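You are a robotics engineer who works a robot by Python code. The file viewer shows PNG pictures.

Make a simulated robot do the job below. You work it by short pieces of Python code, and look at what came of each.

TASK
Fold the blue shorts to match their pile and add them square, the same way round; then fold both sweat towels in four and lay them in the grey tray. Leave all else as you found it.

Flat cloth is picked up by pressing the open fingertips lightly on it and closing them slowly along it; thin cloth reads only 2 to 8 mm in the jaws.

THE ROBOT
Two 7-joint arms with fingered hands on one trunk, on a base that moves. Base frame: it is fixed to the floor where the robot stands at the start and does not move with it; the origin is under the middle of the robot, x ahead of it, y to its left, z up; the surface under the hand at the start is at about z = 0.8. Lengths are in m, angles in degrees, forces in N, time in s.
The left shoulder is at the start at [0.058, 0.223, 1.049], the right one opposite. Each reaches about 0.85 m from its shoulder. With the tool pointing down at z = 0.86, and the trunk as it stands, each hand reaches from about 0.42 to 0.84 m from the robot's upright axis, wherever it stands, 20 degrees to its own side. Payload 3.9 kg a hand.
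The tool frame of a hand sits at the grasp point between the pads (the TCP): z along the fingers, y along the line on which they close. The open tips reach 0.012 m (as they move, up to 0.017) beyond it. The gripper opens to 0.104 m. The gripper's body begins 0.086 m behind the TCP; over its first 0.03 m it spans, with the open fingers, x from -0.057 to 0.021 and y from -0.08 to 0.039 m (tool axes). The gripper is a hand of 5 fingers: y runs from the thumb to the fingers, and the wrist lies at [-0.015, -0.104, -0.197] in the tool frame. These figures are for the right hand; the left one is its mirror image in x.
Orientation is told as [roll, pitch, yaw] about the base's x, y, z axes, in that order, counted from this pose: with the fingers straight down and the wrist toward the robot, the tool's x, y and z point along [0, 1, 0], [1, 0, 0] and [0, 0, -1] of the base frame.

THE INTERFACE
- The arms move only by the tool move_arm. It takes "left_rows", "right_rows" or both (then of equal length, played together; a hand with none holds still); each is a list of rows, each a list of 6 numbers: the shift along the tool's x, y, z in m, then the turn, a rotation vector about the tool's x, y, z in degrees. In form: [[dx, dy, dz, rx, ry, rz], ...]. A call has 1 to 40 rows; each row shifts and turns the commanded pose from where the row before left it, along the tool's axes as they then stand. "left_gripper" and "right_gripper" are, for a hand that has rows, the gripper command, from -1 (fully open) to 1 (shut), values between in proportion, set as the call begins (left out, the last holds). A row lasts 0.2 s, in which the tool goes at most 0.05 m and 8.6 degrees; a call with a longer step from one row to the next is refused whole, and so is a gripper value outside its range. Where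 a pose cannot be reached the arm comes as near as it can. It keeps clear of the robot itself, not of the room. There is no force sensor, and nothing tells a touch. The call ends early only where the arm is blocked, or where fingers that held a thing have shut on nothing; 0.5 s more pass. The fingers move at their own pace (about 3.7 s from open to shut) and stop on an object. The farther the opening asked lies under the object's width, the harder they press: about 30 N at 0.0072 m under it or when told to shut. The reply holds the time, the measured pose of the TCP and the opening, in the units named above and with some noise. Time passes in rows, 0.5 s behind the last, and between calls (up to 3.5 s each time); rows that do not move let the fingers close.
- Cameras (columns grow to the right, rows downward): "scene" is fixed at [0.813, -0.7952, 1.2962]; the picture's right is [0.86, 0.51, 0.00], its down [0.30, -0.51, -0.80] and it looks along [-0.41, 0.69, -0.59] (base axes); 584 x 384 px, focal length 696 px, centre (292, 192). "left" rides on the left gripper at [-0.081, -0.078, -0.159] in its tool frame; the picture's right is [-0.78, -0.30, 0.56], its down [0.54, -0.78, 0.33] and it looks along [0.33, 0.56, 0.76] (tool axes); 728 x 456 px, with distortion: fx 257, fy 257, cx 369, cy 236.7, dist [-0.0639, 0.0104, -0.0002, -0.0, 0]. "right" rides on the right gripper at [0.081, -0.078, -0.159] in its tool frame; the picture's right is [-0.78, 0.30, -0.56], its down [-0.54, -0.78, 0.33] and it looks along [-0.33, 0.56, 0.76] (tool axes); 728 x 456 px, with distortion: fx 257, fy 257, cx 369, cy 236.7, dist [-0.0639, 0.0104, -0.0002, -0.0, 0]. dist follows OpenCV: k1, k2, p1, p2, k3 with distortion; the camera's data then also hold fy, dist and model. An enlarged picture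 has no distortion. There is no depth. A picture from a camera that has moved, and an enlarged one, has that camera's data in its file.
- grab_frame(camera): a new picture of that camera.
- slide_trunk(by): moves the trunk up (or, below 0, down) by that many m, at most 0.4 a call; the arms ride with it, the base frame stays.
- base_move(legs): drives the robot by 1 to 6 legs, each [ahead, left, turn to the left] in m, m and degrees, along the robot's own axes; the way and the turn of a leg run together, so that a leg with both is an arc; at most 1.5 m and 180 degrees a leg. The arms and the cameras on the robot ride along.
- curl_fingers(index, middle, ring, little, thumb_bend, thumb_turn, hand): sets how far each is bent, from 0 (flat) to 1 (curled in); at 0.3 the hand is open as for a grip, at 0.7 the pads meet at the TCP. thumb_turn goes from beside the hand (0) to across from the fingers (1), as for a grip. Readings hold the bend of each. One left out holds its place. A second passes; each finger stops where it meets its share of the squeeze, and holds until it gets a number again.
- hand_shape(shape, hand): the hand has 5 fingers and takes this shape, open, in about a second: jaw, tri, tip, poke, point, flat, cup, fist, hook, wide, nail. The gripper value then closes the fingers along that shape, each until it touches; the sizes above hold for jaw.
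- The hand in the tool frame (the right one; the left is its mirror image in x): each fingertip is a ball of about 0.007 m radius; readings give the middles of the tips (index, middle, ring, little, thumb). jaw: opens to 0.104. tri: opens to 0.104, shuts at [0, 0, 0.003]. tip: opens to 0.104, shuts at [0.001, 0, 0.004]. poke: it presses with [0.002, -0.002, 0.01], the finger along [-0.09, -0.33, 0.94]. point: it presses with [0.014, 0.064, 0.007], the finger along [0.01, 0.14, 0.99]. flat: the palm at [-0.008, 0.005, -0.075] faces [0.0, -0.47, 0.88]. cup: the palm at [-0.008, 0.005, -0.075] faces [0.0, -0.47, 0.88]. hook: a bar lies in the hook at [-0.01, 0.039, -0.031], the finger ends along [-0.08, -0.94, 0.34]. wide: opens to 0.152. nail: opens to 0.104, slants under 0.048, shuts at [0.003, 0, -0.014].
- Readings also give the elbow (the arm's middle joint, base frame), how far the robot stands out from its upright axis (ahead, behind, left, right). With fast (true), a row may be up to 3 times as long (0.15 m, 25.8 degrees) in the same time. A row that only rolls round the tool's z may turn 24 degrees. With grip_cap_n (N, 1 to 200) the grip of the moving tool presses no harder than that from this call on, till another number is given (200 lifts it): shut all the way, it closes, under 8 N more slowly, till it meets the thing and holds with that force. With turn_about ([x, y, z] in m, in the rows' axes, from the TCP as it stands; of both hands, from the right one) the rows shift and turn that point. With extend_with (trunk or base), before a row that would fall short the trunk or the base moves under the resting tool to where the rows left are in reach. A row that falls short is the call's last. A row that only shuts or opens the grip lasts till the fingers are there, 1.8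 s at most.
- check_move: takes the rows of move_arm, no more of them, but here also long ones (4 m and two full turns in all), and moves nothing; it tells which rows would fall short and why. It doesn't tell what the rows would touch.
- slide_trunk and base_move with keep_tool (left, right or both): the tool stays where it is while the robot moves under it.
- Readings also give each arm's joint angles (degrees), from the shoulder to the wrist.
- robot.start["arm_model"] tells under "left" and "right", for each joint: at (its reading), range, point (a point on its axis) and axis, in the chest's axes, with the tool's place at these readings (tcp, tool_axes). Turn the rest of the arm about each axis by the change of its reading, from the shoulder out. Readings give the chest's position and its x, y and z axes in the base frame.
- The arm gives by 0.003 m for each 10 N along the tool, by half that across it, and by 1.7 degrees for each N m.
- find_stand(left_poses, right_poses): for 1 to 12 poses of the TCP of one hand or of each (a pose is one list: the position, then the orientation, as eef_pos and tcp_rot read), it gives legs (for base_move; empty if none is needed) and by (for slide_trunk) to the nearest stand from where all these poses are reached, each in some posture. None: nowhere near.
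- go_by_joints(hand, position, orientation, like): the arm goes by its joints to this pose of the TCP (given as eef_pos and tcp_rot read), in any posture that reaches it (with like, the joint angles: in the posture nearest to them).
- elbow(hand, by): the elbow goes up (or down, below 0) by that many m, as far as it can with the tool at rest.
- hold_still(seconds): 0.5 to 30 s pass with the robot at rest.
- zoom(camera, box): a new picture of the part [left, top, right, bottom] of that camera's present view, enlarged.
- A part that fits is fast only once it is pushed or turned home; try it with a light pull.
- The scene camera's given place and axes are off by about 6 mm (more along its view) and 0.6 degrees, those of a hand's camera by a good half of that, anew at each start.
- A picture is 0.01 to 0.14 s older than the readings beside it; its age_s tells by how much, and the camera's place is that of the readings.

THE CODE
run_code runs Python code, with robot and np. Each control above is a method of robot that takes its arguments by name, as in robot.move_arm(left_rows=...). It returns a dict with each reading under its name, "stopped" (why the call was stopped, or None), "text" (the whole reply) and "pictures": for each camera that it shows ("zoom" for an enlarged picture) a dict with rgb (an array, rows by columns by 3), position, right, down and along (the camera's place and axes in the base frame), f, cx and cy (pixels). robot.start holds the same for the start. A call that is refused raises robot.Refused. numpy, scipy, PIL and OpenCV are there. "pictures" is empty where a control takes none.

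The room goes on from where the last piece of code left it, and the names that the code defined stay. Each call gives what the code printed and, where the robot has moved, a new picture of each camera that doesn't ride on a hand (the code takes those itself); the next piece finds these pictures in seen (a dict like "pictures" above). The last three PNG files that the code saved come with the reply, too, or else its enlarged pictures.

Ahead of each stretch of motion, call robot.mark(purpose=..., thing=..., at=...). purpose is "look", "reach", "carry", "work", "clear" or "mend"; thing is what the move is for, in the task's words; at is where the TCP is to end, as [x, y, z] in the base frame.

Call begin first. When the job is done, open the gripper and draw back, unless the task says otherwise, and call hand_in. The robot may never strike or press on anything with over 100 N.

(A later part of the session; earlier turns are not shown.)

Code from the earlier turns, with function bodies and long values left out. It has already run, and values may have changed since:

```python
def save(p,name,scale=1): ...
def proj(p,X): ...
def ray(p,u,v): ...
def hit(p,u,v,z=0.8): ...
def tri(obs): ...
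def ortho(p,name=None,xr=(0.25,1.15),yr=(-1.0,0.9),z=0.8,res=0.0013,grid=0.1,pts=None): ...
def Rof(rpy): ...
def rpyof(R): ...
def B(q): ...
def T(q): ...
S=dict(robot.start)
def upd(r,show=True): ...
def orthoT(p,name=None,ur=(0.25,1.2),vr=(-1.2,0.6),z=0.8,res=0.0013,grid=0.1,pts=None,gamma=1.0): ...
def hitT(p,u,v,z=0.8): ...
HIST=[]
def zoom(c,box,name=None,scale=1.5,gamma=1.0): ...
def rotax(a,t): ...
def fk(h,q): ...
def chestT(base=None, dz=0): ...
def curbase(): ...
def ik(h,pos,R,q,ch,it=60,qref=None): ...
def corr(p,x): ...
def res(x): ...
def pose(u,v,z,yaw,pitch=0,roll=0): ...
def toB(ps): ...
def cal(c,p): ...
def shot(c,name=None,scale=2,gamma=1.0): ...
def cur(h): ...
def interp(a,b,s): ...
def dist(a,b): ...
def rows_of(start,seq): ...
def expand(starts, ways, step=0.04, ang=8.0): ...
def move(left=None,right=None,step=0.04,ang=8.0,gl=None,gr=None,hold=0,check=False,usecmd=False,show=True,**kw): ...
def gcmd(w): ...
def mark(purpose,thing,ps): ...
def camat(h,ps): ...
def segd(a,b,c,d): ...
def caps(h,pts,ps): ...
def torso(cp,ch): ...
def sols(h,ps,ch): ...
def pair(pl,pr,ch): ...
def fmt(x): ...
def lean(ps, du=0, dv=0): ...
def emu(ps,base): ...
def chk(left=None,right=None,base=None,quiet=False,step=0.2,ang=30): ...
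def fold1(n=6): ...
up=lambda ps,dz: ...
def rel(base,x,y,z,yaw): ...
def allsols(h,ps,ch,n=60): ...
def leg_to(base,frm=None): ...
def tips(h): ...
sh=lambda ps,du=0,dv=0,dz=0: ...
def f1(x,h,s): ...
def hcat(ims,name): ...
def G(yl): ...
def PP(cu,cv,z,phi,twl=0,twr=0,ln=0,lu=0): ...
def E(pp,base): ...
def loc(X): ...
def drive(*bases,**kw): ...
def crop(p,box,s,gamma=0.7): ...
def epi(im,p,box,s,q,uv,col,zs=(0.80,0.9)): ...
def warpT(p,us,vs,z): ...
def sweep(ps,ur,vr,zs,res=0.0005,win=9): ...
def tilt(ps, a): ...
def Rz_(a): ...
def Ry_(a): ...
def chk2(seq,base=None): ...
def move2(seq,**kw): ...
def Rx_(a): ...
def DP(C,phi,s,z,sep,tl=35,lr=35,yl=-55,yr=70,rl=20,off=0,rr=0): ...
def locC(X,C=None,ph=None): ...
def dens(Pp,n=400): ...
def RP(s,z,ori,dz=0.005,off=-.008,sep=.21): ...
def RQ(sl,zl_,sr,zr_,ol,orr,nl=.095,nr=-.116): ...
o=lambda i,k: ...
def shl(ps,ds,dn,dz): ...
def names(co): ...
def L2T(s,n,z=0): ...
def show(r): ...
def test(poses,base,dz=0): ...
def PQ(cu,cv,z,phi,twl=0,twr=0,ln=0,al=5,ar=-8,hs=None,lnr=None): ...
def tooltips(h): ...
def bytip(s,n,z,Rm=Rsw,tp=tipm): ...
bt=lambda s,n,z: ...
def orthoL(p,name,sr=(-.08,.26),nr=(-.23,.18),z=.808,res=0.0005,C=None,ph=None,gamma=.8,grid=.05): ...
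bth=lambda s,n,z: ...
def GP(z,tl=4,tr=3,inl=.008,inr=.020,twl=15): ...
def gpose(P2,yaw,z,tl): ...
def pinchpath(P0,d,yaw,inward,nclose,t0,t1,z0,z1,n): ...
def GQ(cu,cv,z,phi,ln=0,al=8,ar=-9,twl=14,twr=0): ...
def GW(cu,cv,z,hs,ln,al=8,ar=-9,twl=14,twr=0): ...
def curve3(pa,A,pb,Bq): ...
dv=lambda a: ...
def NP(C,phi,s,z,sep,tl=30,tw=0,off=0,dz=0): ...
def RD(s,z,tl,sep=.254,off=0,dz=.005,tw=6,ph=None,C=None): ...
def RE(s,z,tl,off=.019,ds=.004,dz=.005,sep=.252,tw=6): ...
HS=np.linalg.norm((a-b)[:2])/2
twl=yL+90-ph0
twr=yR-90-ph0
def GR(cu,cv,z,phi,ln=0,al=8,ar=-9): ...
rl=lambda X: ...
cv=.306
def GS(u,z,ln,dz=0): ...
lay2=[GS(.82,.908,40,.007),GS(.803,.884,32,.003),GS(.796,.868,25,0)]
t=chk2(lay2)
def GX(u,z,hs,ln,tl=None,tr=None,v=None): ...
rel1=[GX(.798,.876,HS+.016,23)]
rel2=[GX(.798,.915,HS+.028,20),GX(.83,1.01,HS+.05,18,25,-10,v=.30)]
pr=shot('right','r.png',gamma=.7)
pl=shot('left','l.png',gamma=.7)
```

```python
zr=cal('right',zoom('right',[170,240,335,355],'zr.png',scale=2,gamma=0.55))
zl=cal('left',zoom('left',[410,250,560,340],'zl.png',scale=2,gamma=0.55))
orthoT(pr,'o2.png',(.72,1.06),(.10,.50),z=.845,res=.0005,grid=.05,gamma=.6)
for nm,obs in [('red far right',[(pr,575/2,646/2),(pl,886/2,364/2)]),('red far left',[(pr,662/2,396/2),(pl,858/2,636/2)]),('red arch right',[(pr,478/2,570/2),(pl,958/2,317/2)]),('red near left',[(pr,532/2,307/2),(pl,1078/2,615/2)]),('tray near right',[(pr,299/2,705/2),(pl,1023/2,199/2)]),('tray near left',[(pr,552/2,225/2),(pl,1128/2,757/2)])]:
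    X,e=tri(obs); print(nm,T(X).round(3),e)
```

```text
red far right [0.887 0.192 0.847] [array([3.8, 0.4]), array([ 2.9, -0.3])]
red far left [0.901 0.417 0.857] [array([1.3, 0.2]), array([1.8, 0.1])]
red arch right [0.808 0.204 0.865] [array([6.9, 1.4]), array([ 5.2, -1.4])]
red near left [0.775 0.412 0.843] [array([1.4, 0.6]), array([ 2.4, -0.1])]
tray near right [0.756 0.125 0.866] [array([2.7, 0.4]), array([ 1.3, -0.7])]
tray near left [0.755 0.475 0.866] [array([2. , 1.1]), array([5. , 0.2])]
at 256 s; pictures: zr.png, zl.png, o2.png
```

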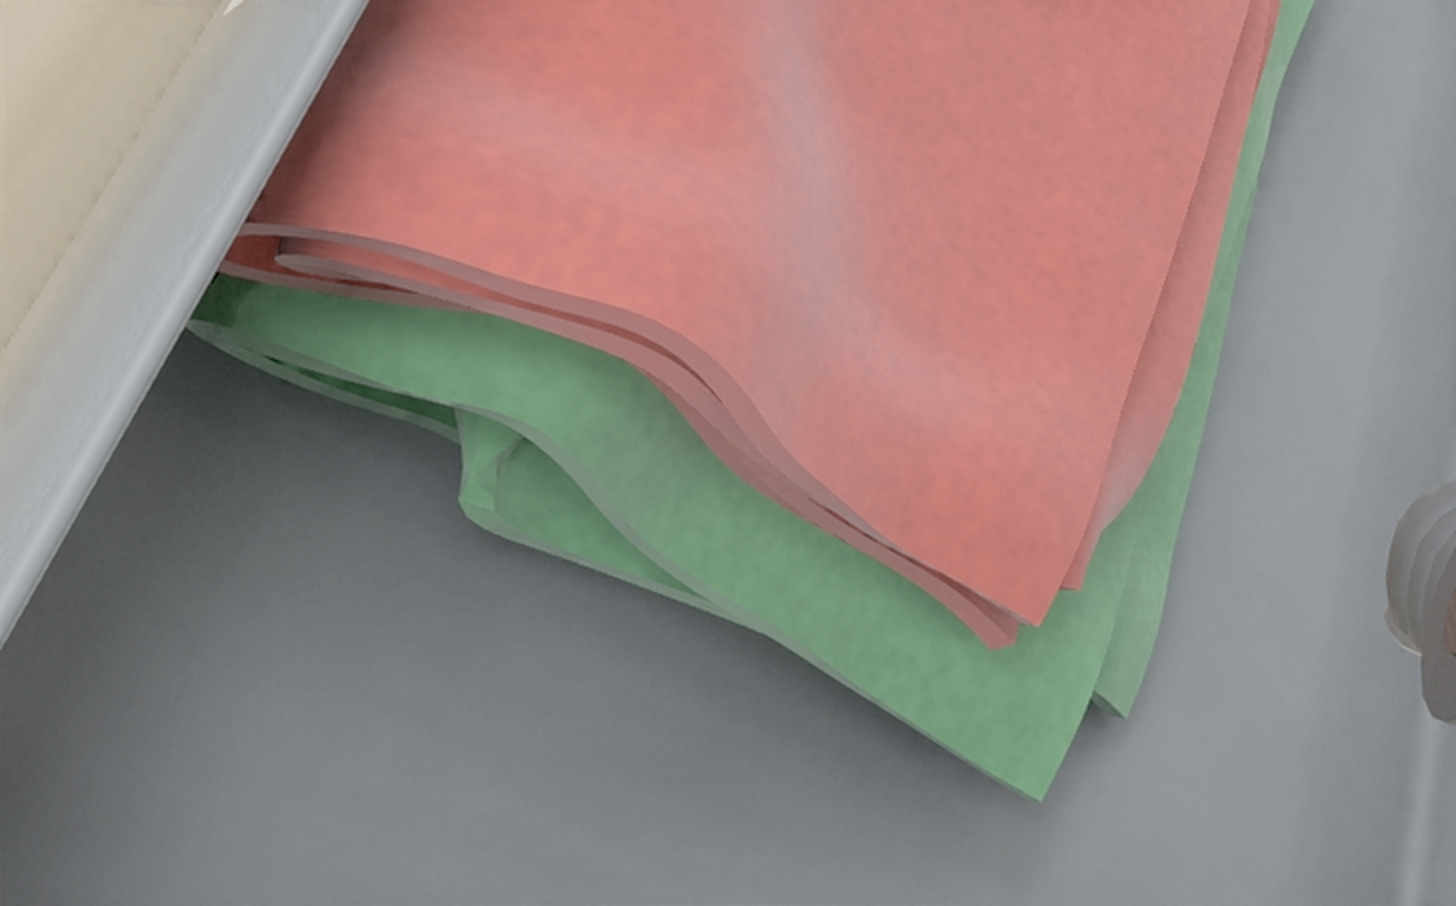

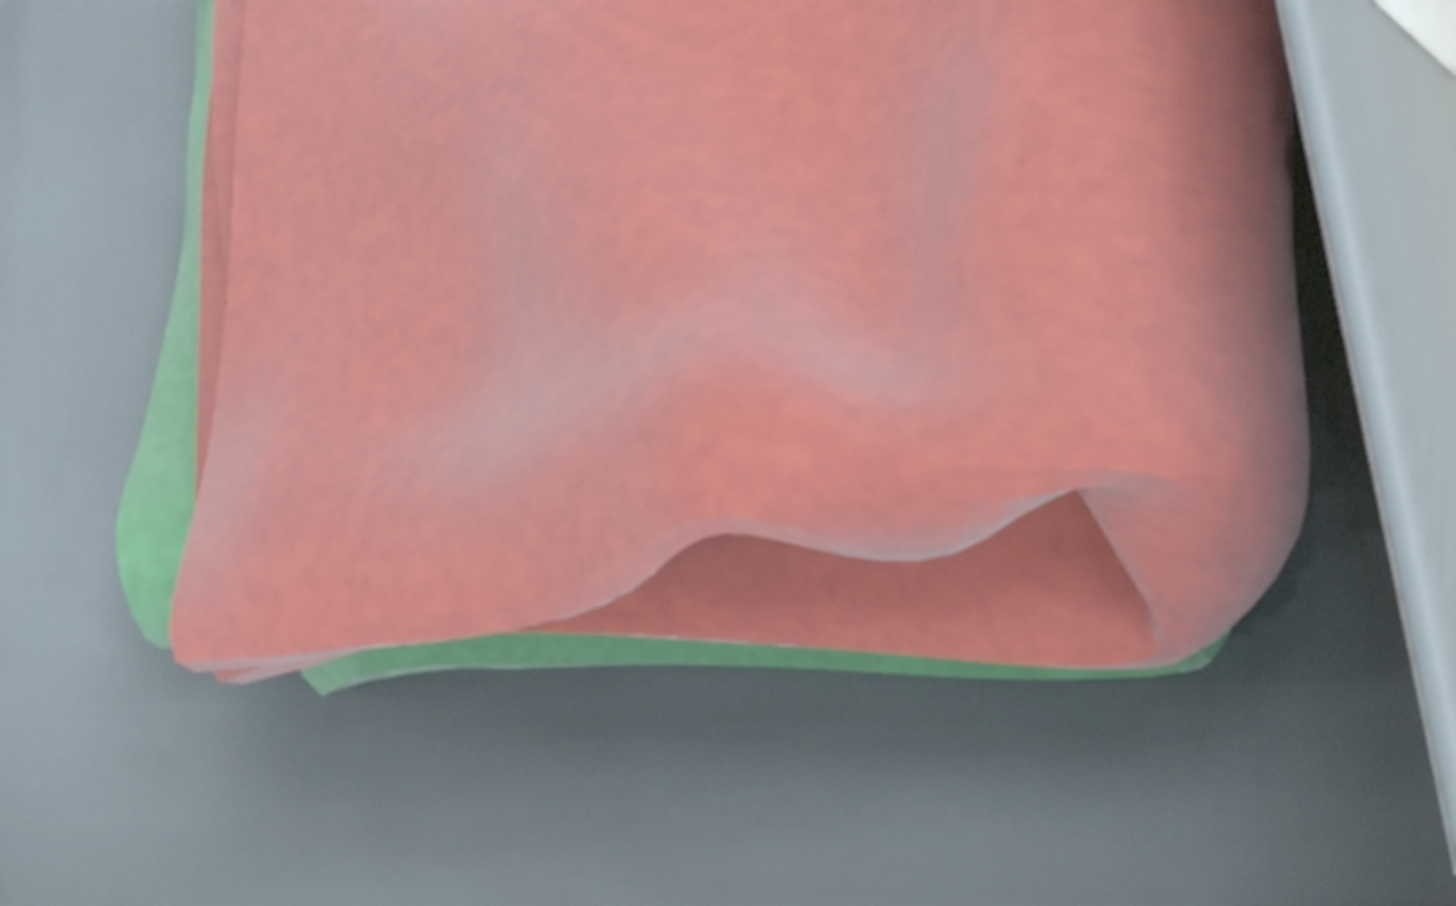

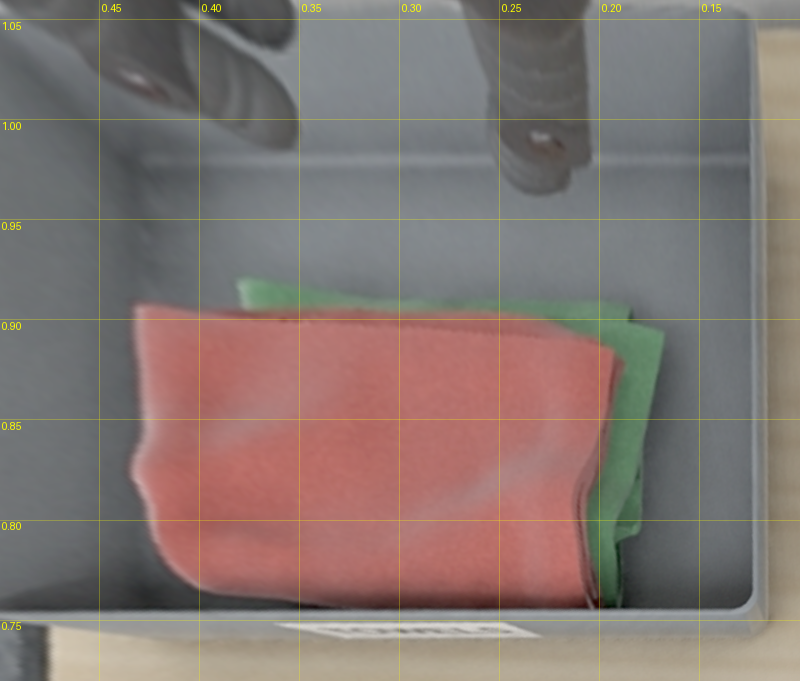

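```python
endp=[(tilt(pose(.64,.40,1.03,-62),8),tilt(pose(.66,.06,1.03,60),8))]
t=chk2(endp); print(t)
if t.startswith('every'):
    mark('clear','hands away from the tray',endp[0][1])
    move2(endp,step=.02,ang=6,gl=-1,gr=-1,hold=2,usecmd=True)
    pl=shot('left','l.png',gamma=.8); pr=shot('right','r.png',gamma=.8)
    print(proj(pl,B(np.array([.6,-.9,.83]))),S['left_grip_width'],S['right_grip_width'])
```

```text
every row is in reach
t 259.9 stopped None base [0.2187, 0.1393, -2.8] trunk [-0.174, 0.218]
  left T [0.6401 0.4043 1.029 ] [  0.2  -8.  -61.8] w 0.096 q [91.7, 58.7, -48.4, 107.0, 109.4, -81.1, -15.1] elb [0.4  0.68 1.04]
  right T [0.6601 0.0657 1.0299] [-0.2 -8.3 59.8] w 0.0955 q [83.5, 47.1, -35.0, 116.9, 90.7, -88.6, 9.9] elb [ 0.52 -0.26  1.  ]
   err left [ 0.1  4.3 -1. ] mm 0.3 deg
   err right [ 0.1  5.7 -0.1] mm 0.4 deg
[478.04639317 -55.76247445] 0.096 0.0955
at 260 s; pictures: scene, l.png, r.png
```

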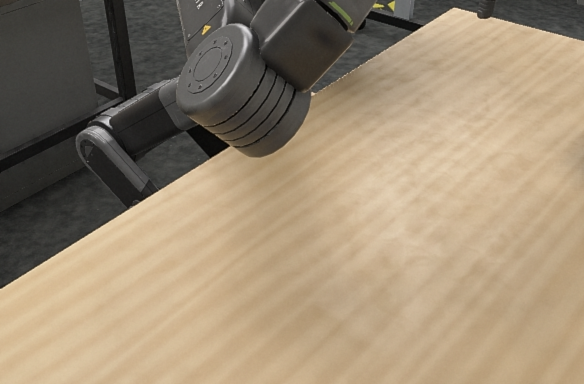

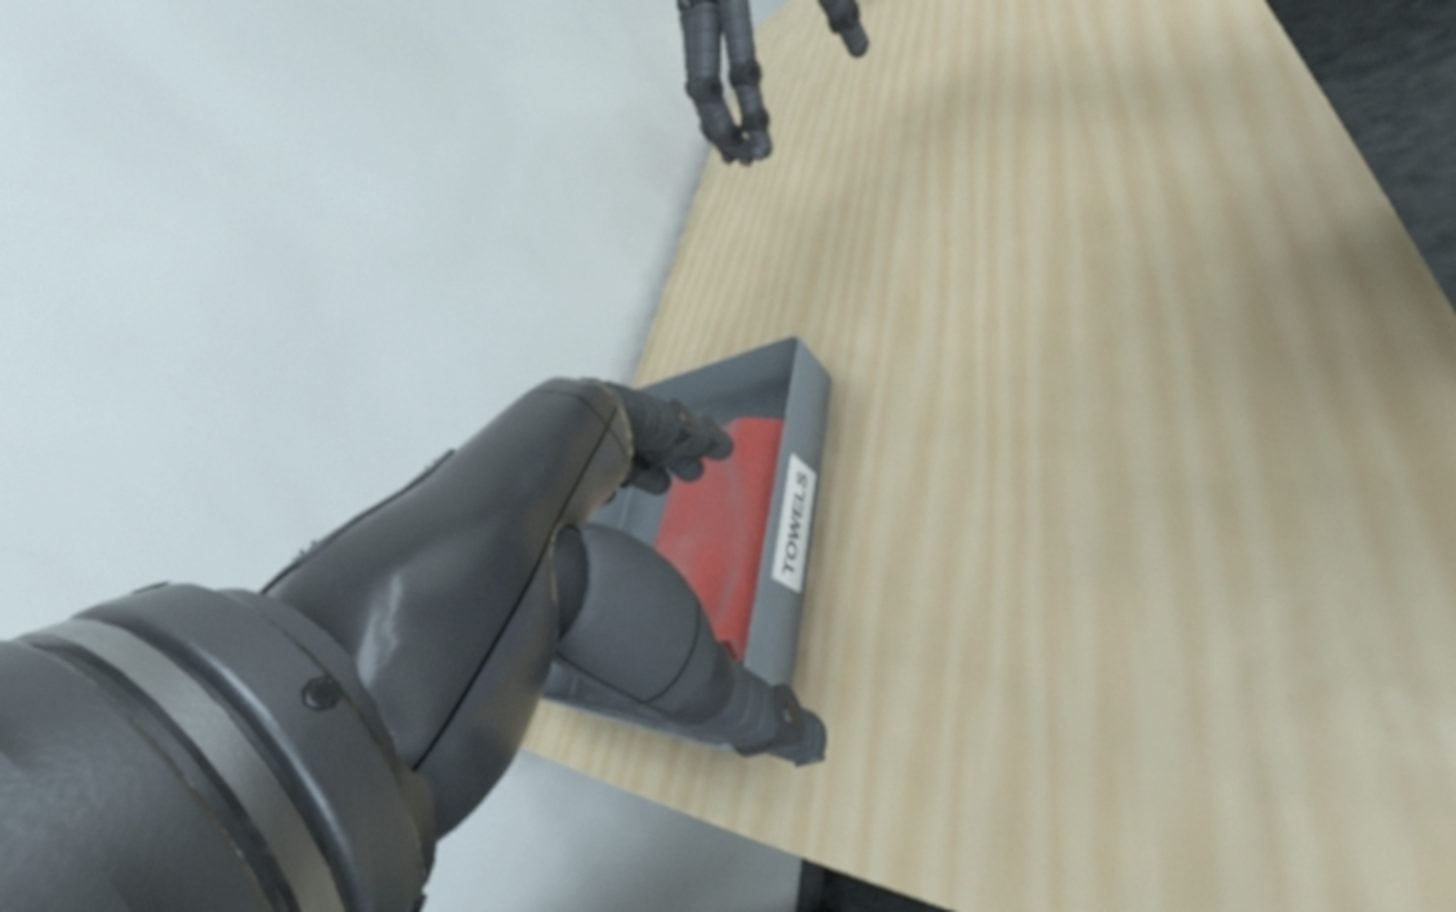

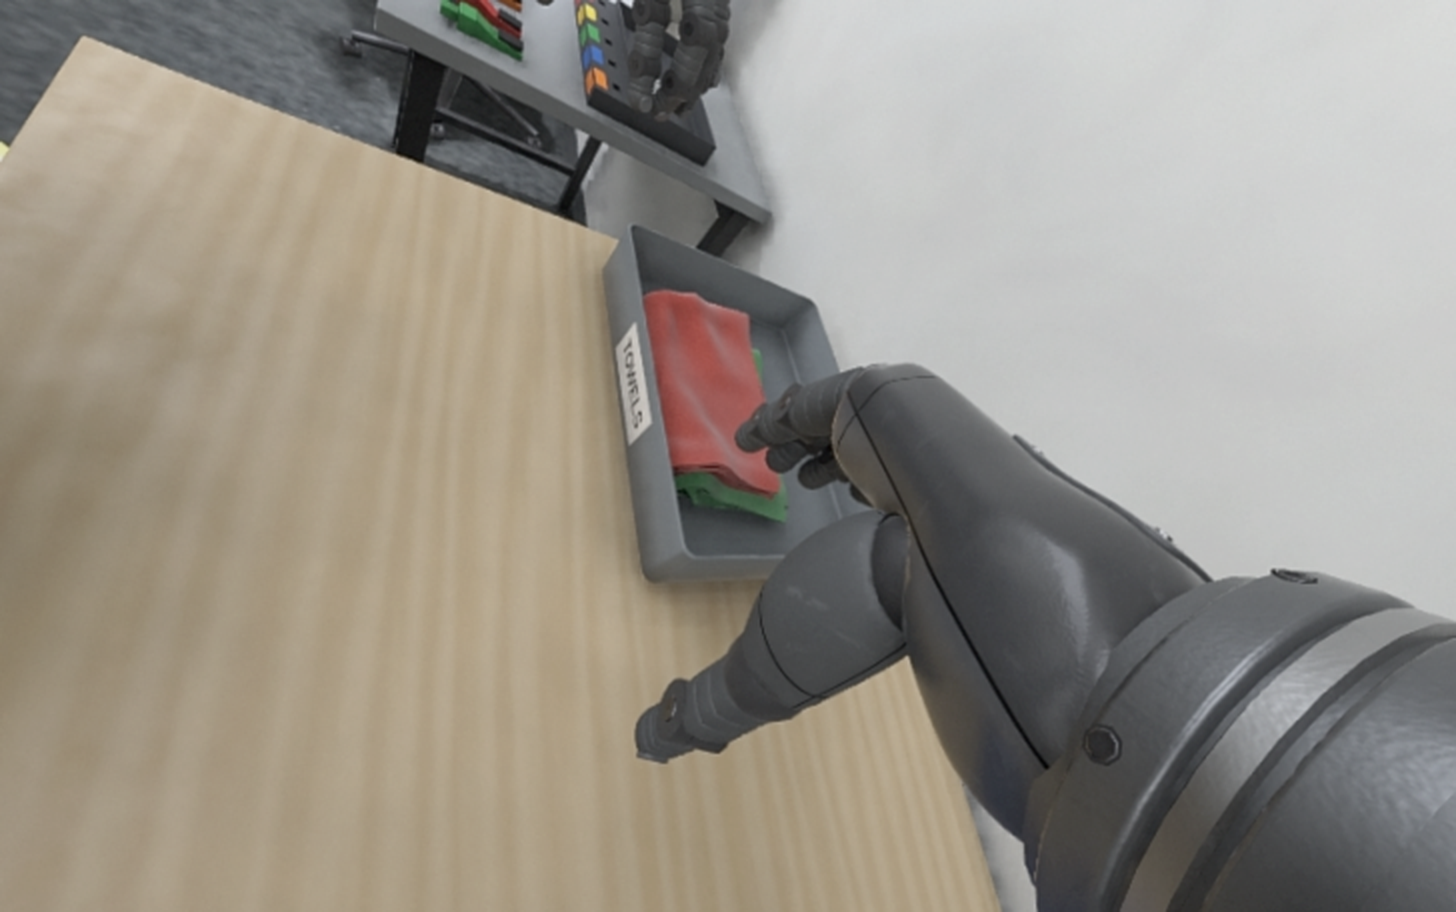

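```python
from PIL import Image
Xp=B(np.array([.6,-.88,.83])); ims=[]
cand=[(i,p) for i,(c,p) in enumerate(HIST) if c=='left' and i>len(HIST)-75]
sel=[]
for i,p in cand:
    q=proj(p,Xp); d=Xp-np.asarray(p['position'])
    if d@np.asarray(p['along'])>0 and 45<q[0]<680 and 35<q[1]<420: sel.append((i,p,q))
print([(i,q.round(0).tolist()) for i,p,q in sel],len(HIST))
for i,p,q in [sel[0],sel[len(sel)//2],sel[-2],sel[-1]]:
    x,y=int(q[0]),int(q[1]); im=Image.fromarray(p['rgb']).crop((x-55,y-55,x+55,y+55)).resize((440,440),Image.LANCZOS); ims.append(np.array(im))
Image.fromarray(np.hstack(ims)).save('pile.png')
```

```text
[(81, [214.0, 146.0]), (85, [235.0, 170.0]), (88, [403.0, 49.0]), (120, [215.0, 162.0]), (124, [231.0, 174.0]), (126, [410.0, 48.0])] 139
at 260 s; pictures: pile.png
```

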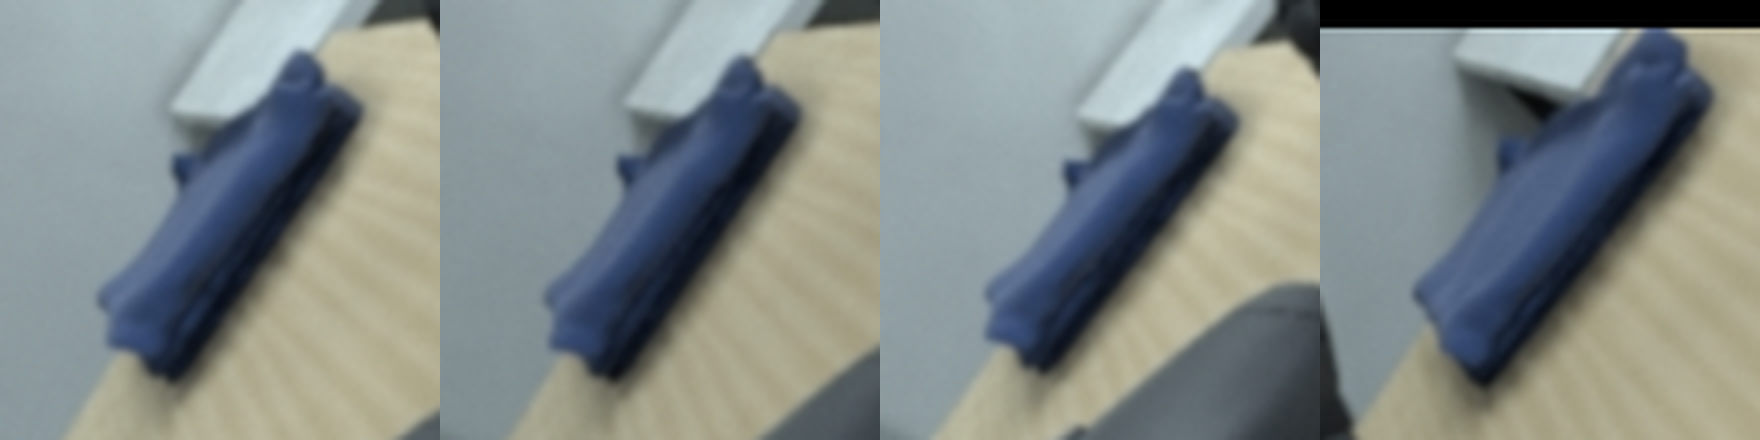

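Request:
hand_in()

```text
Handed in.
```

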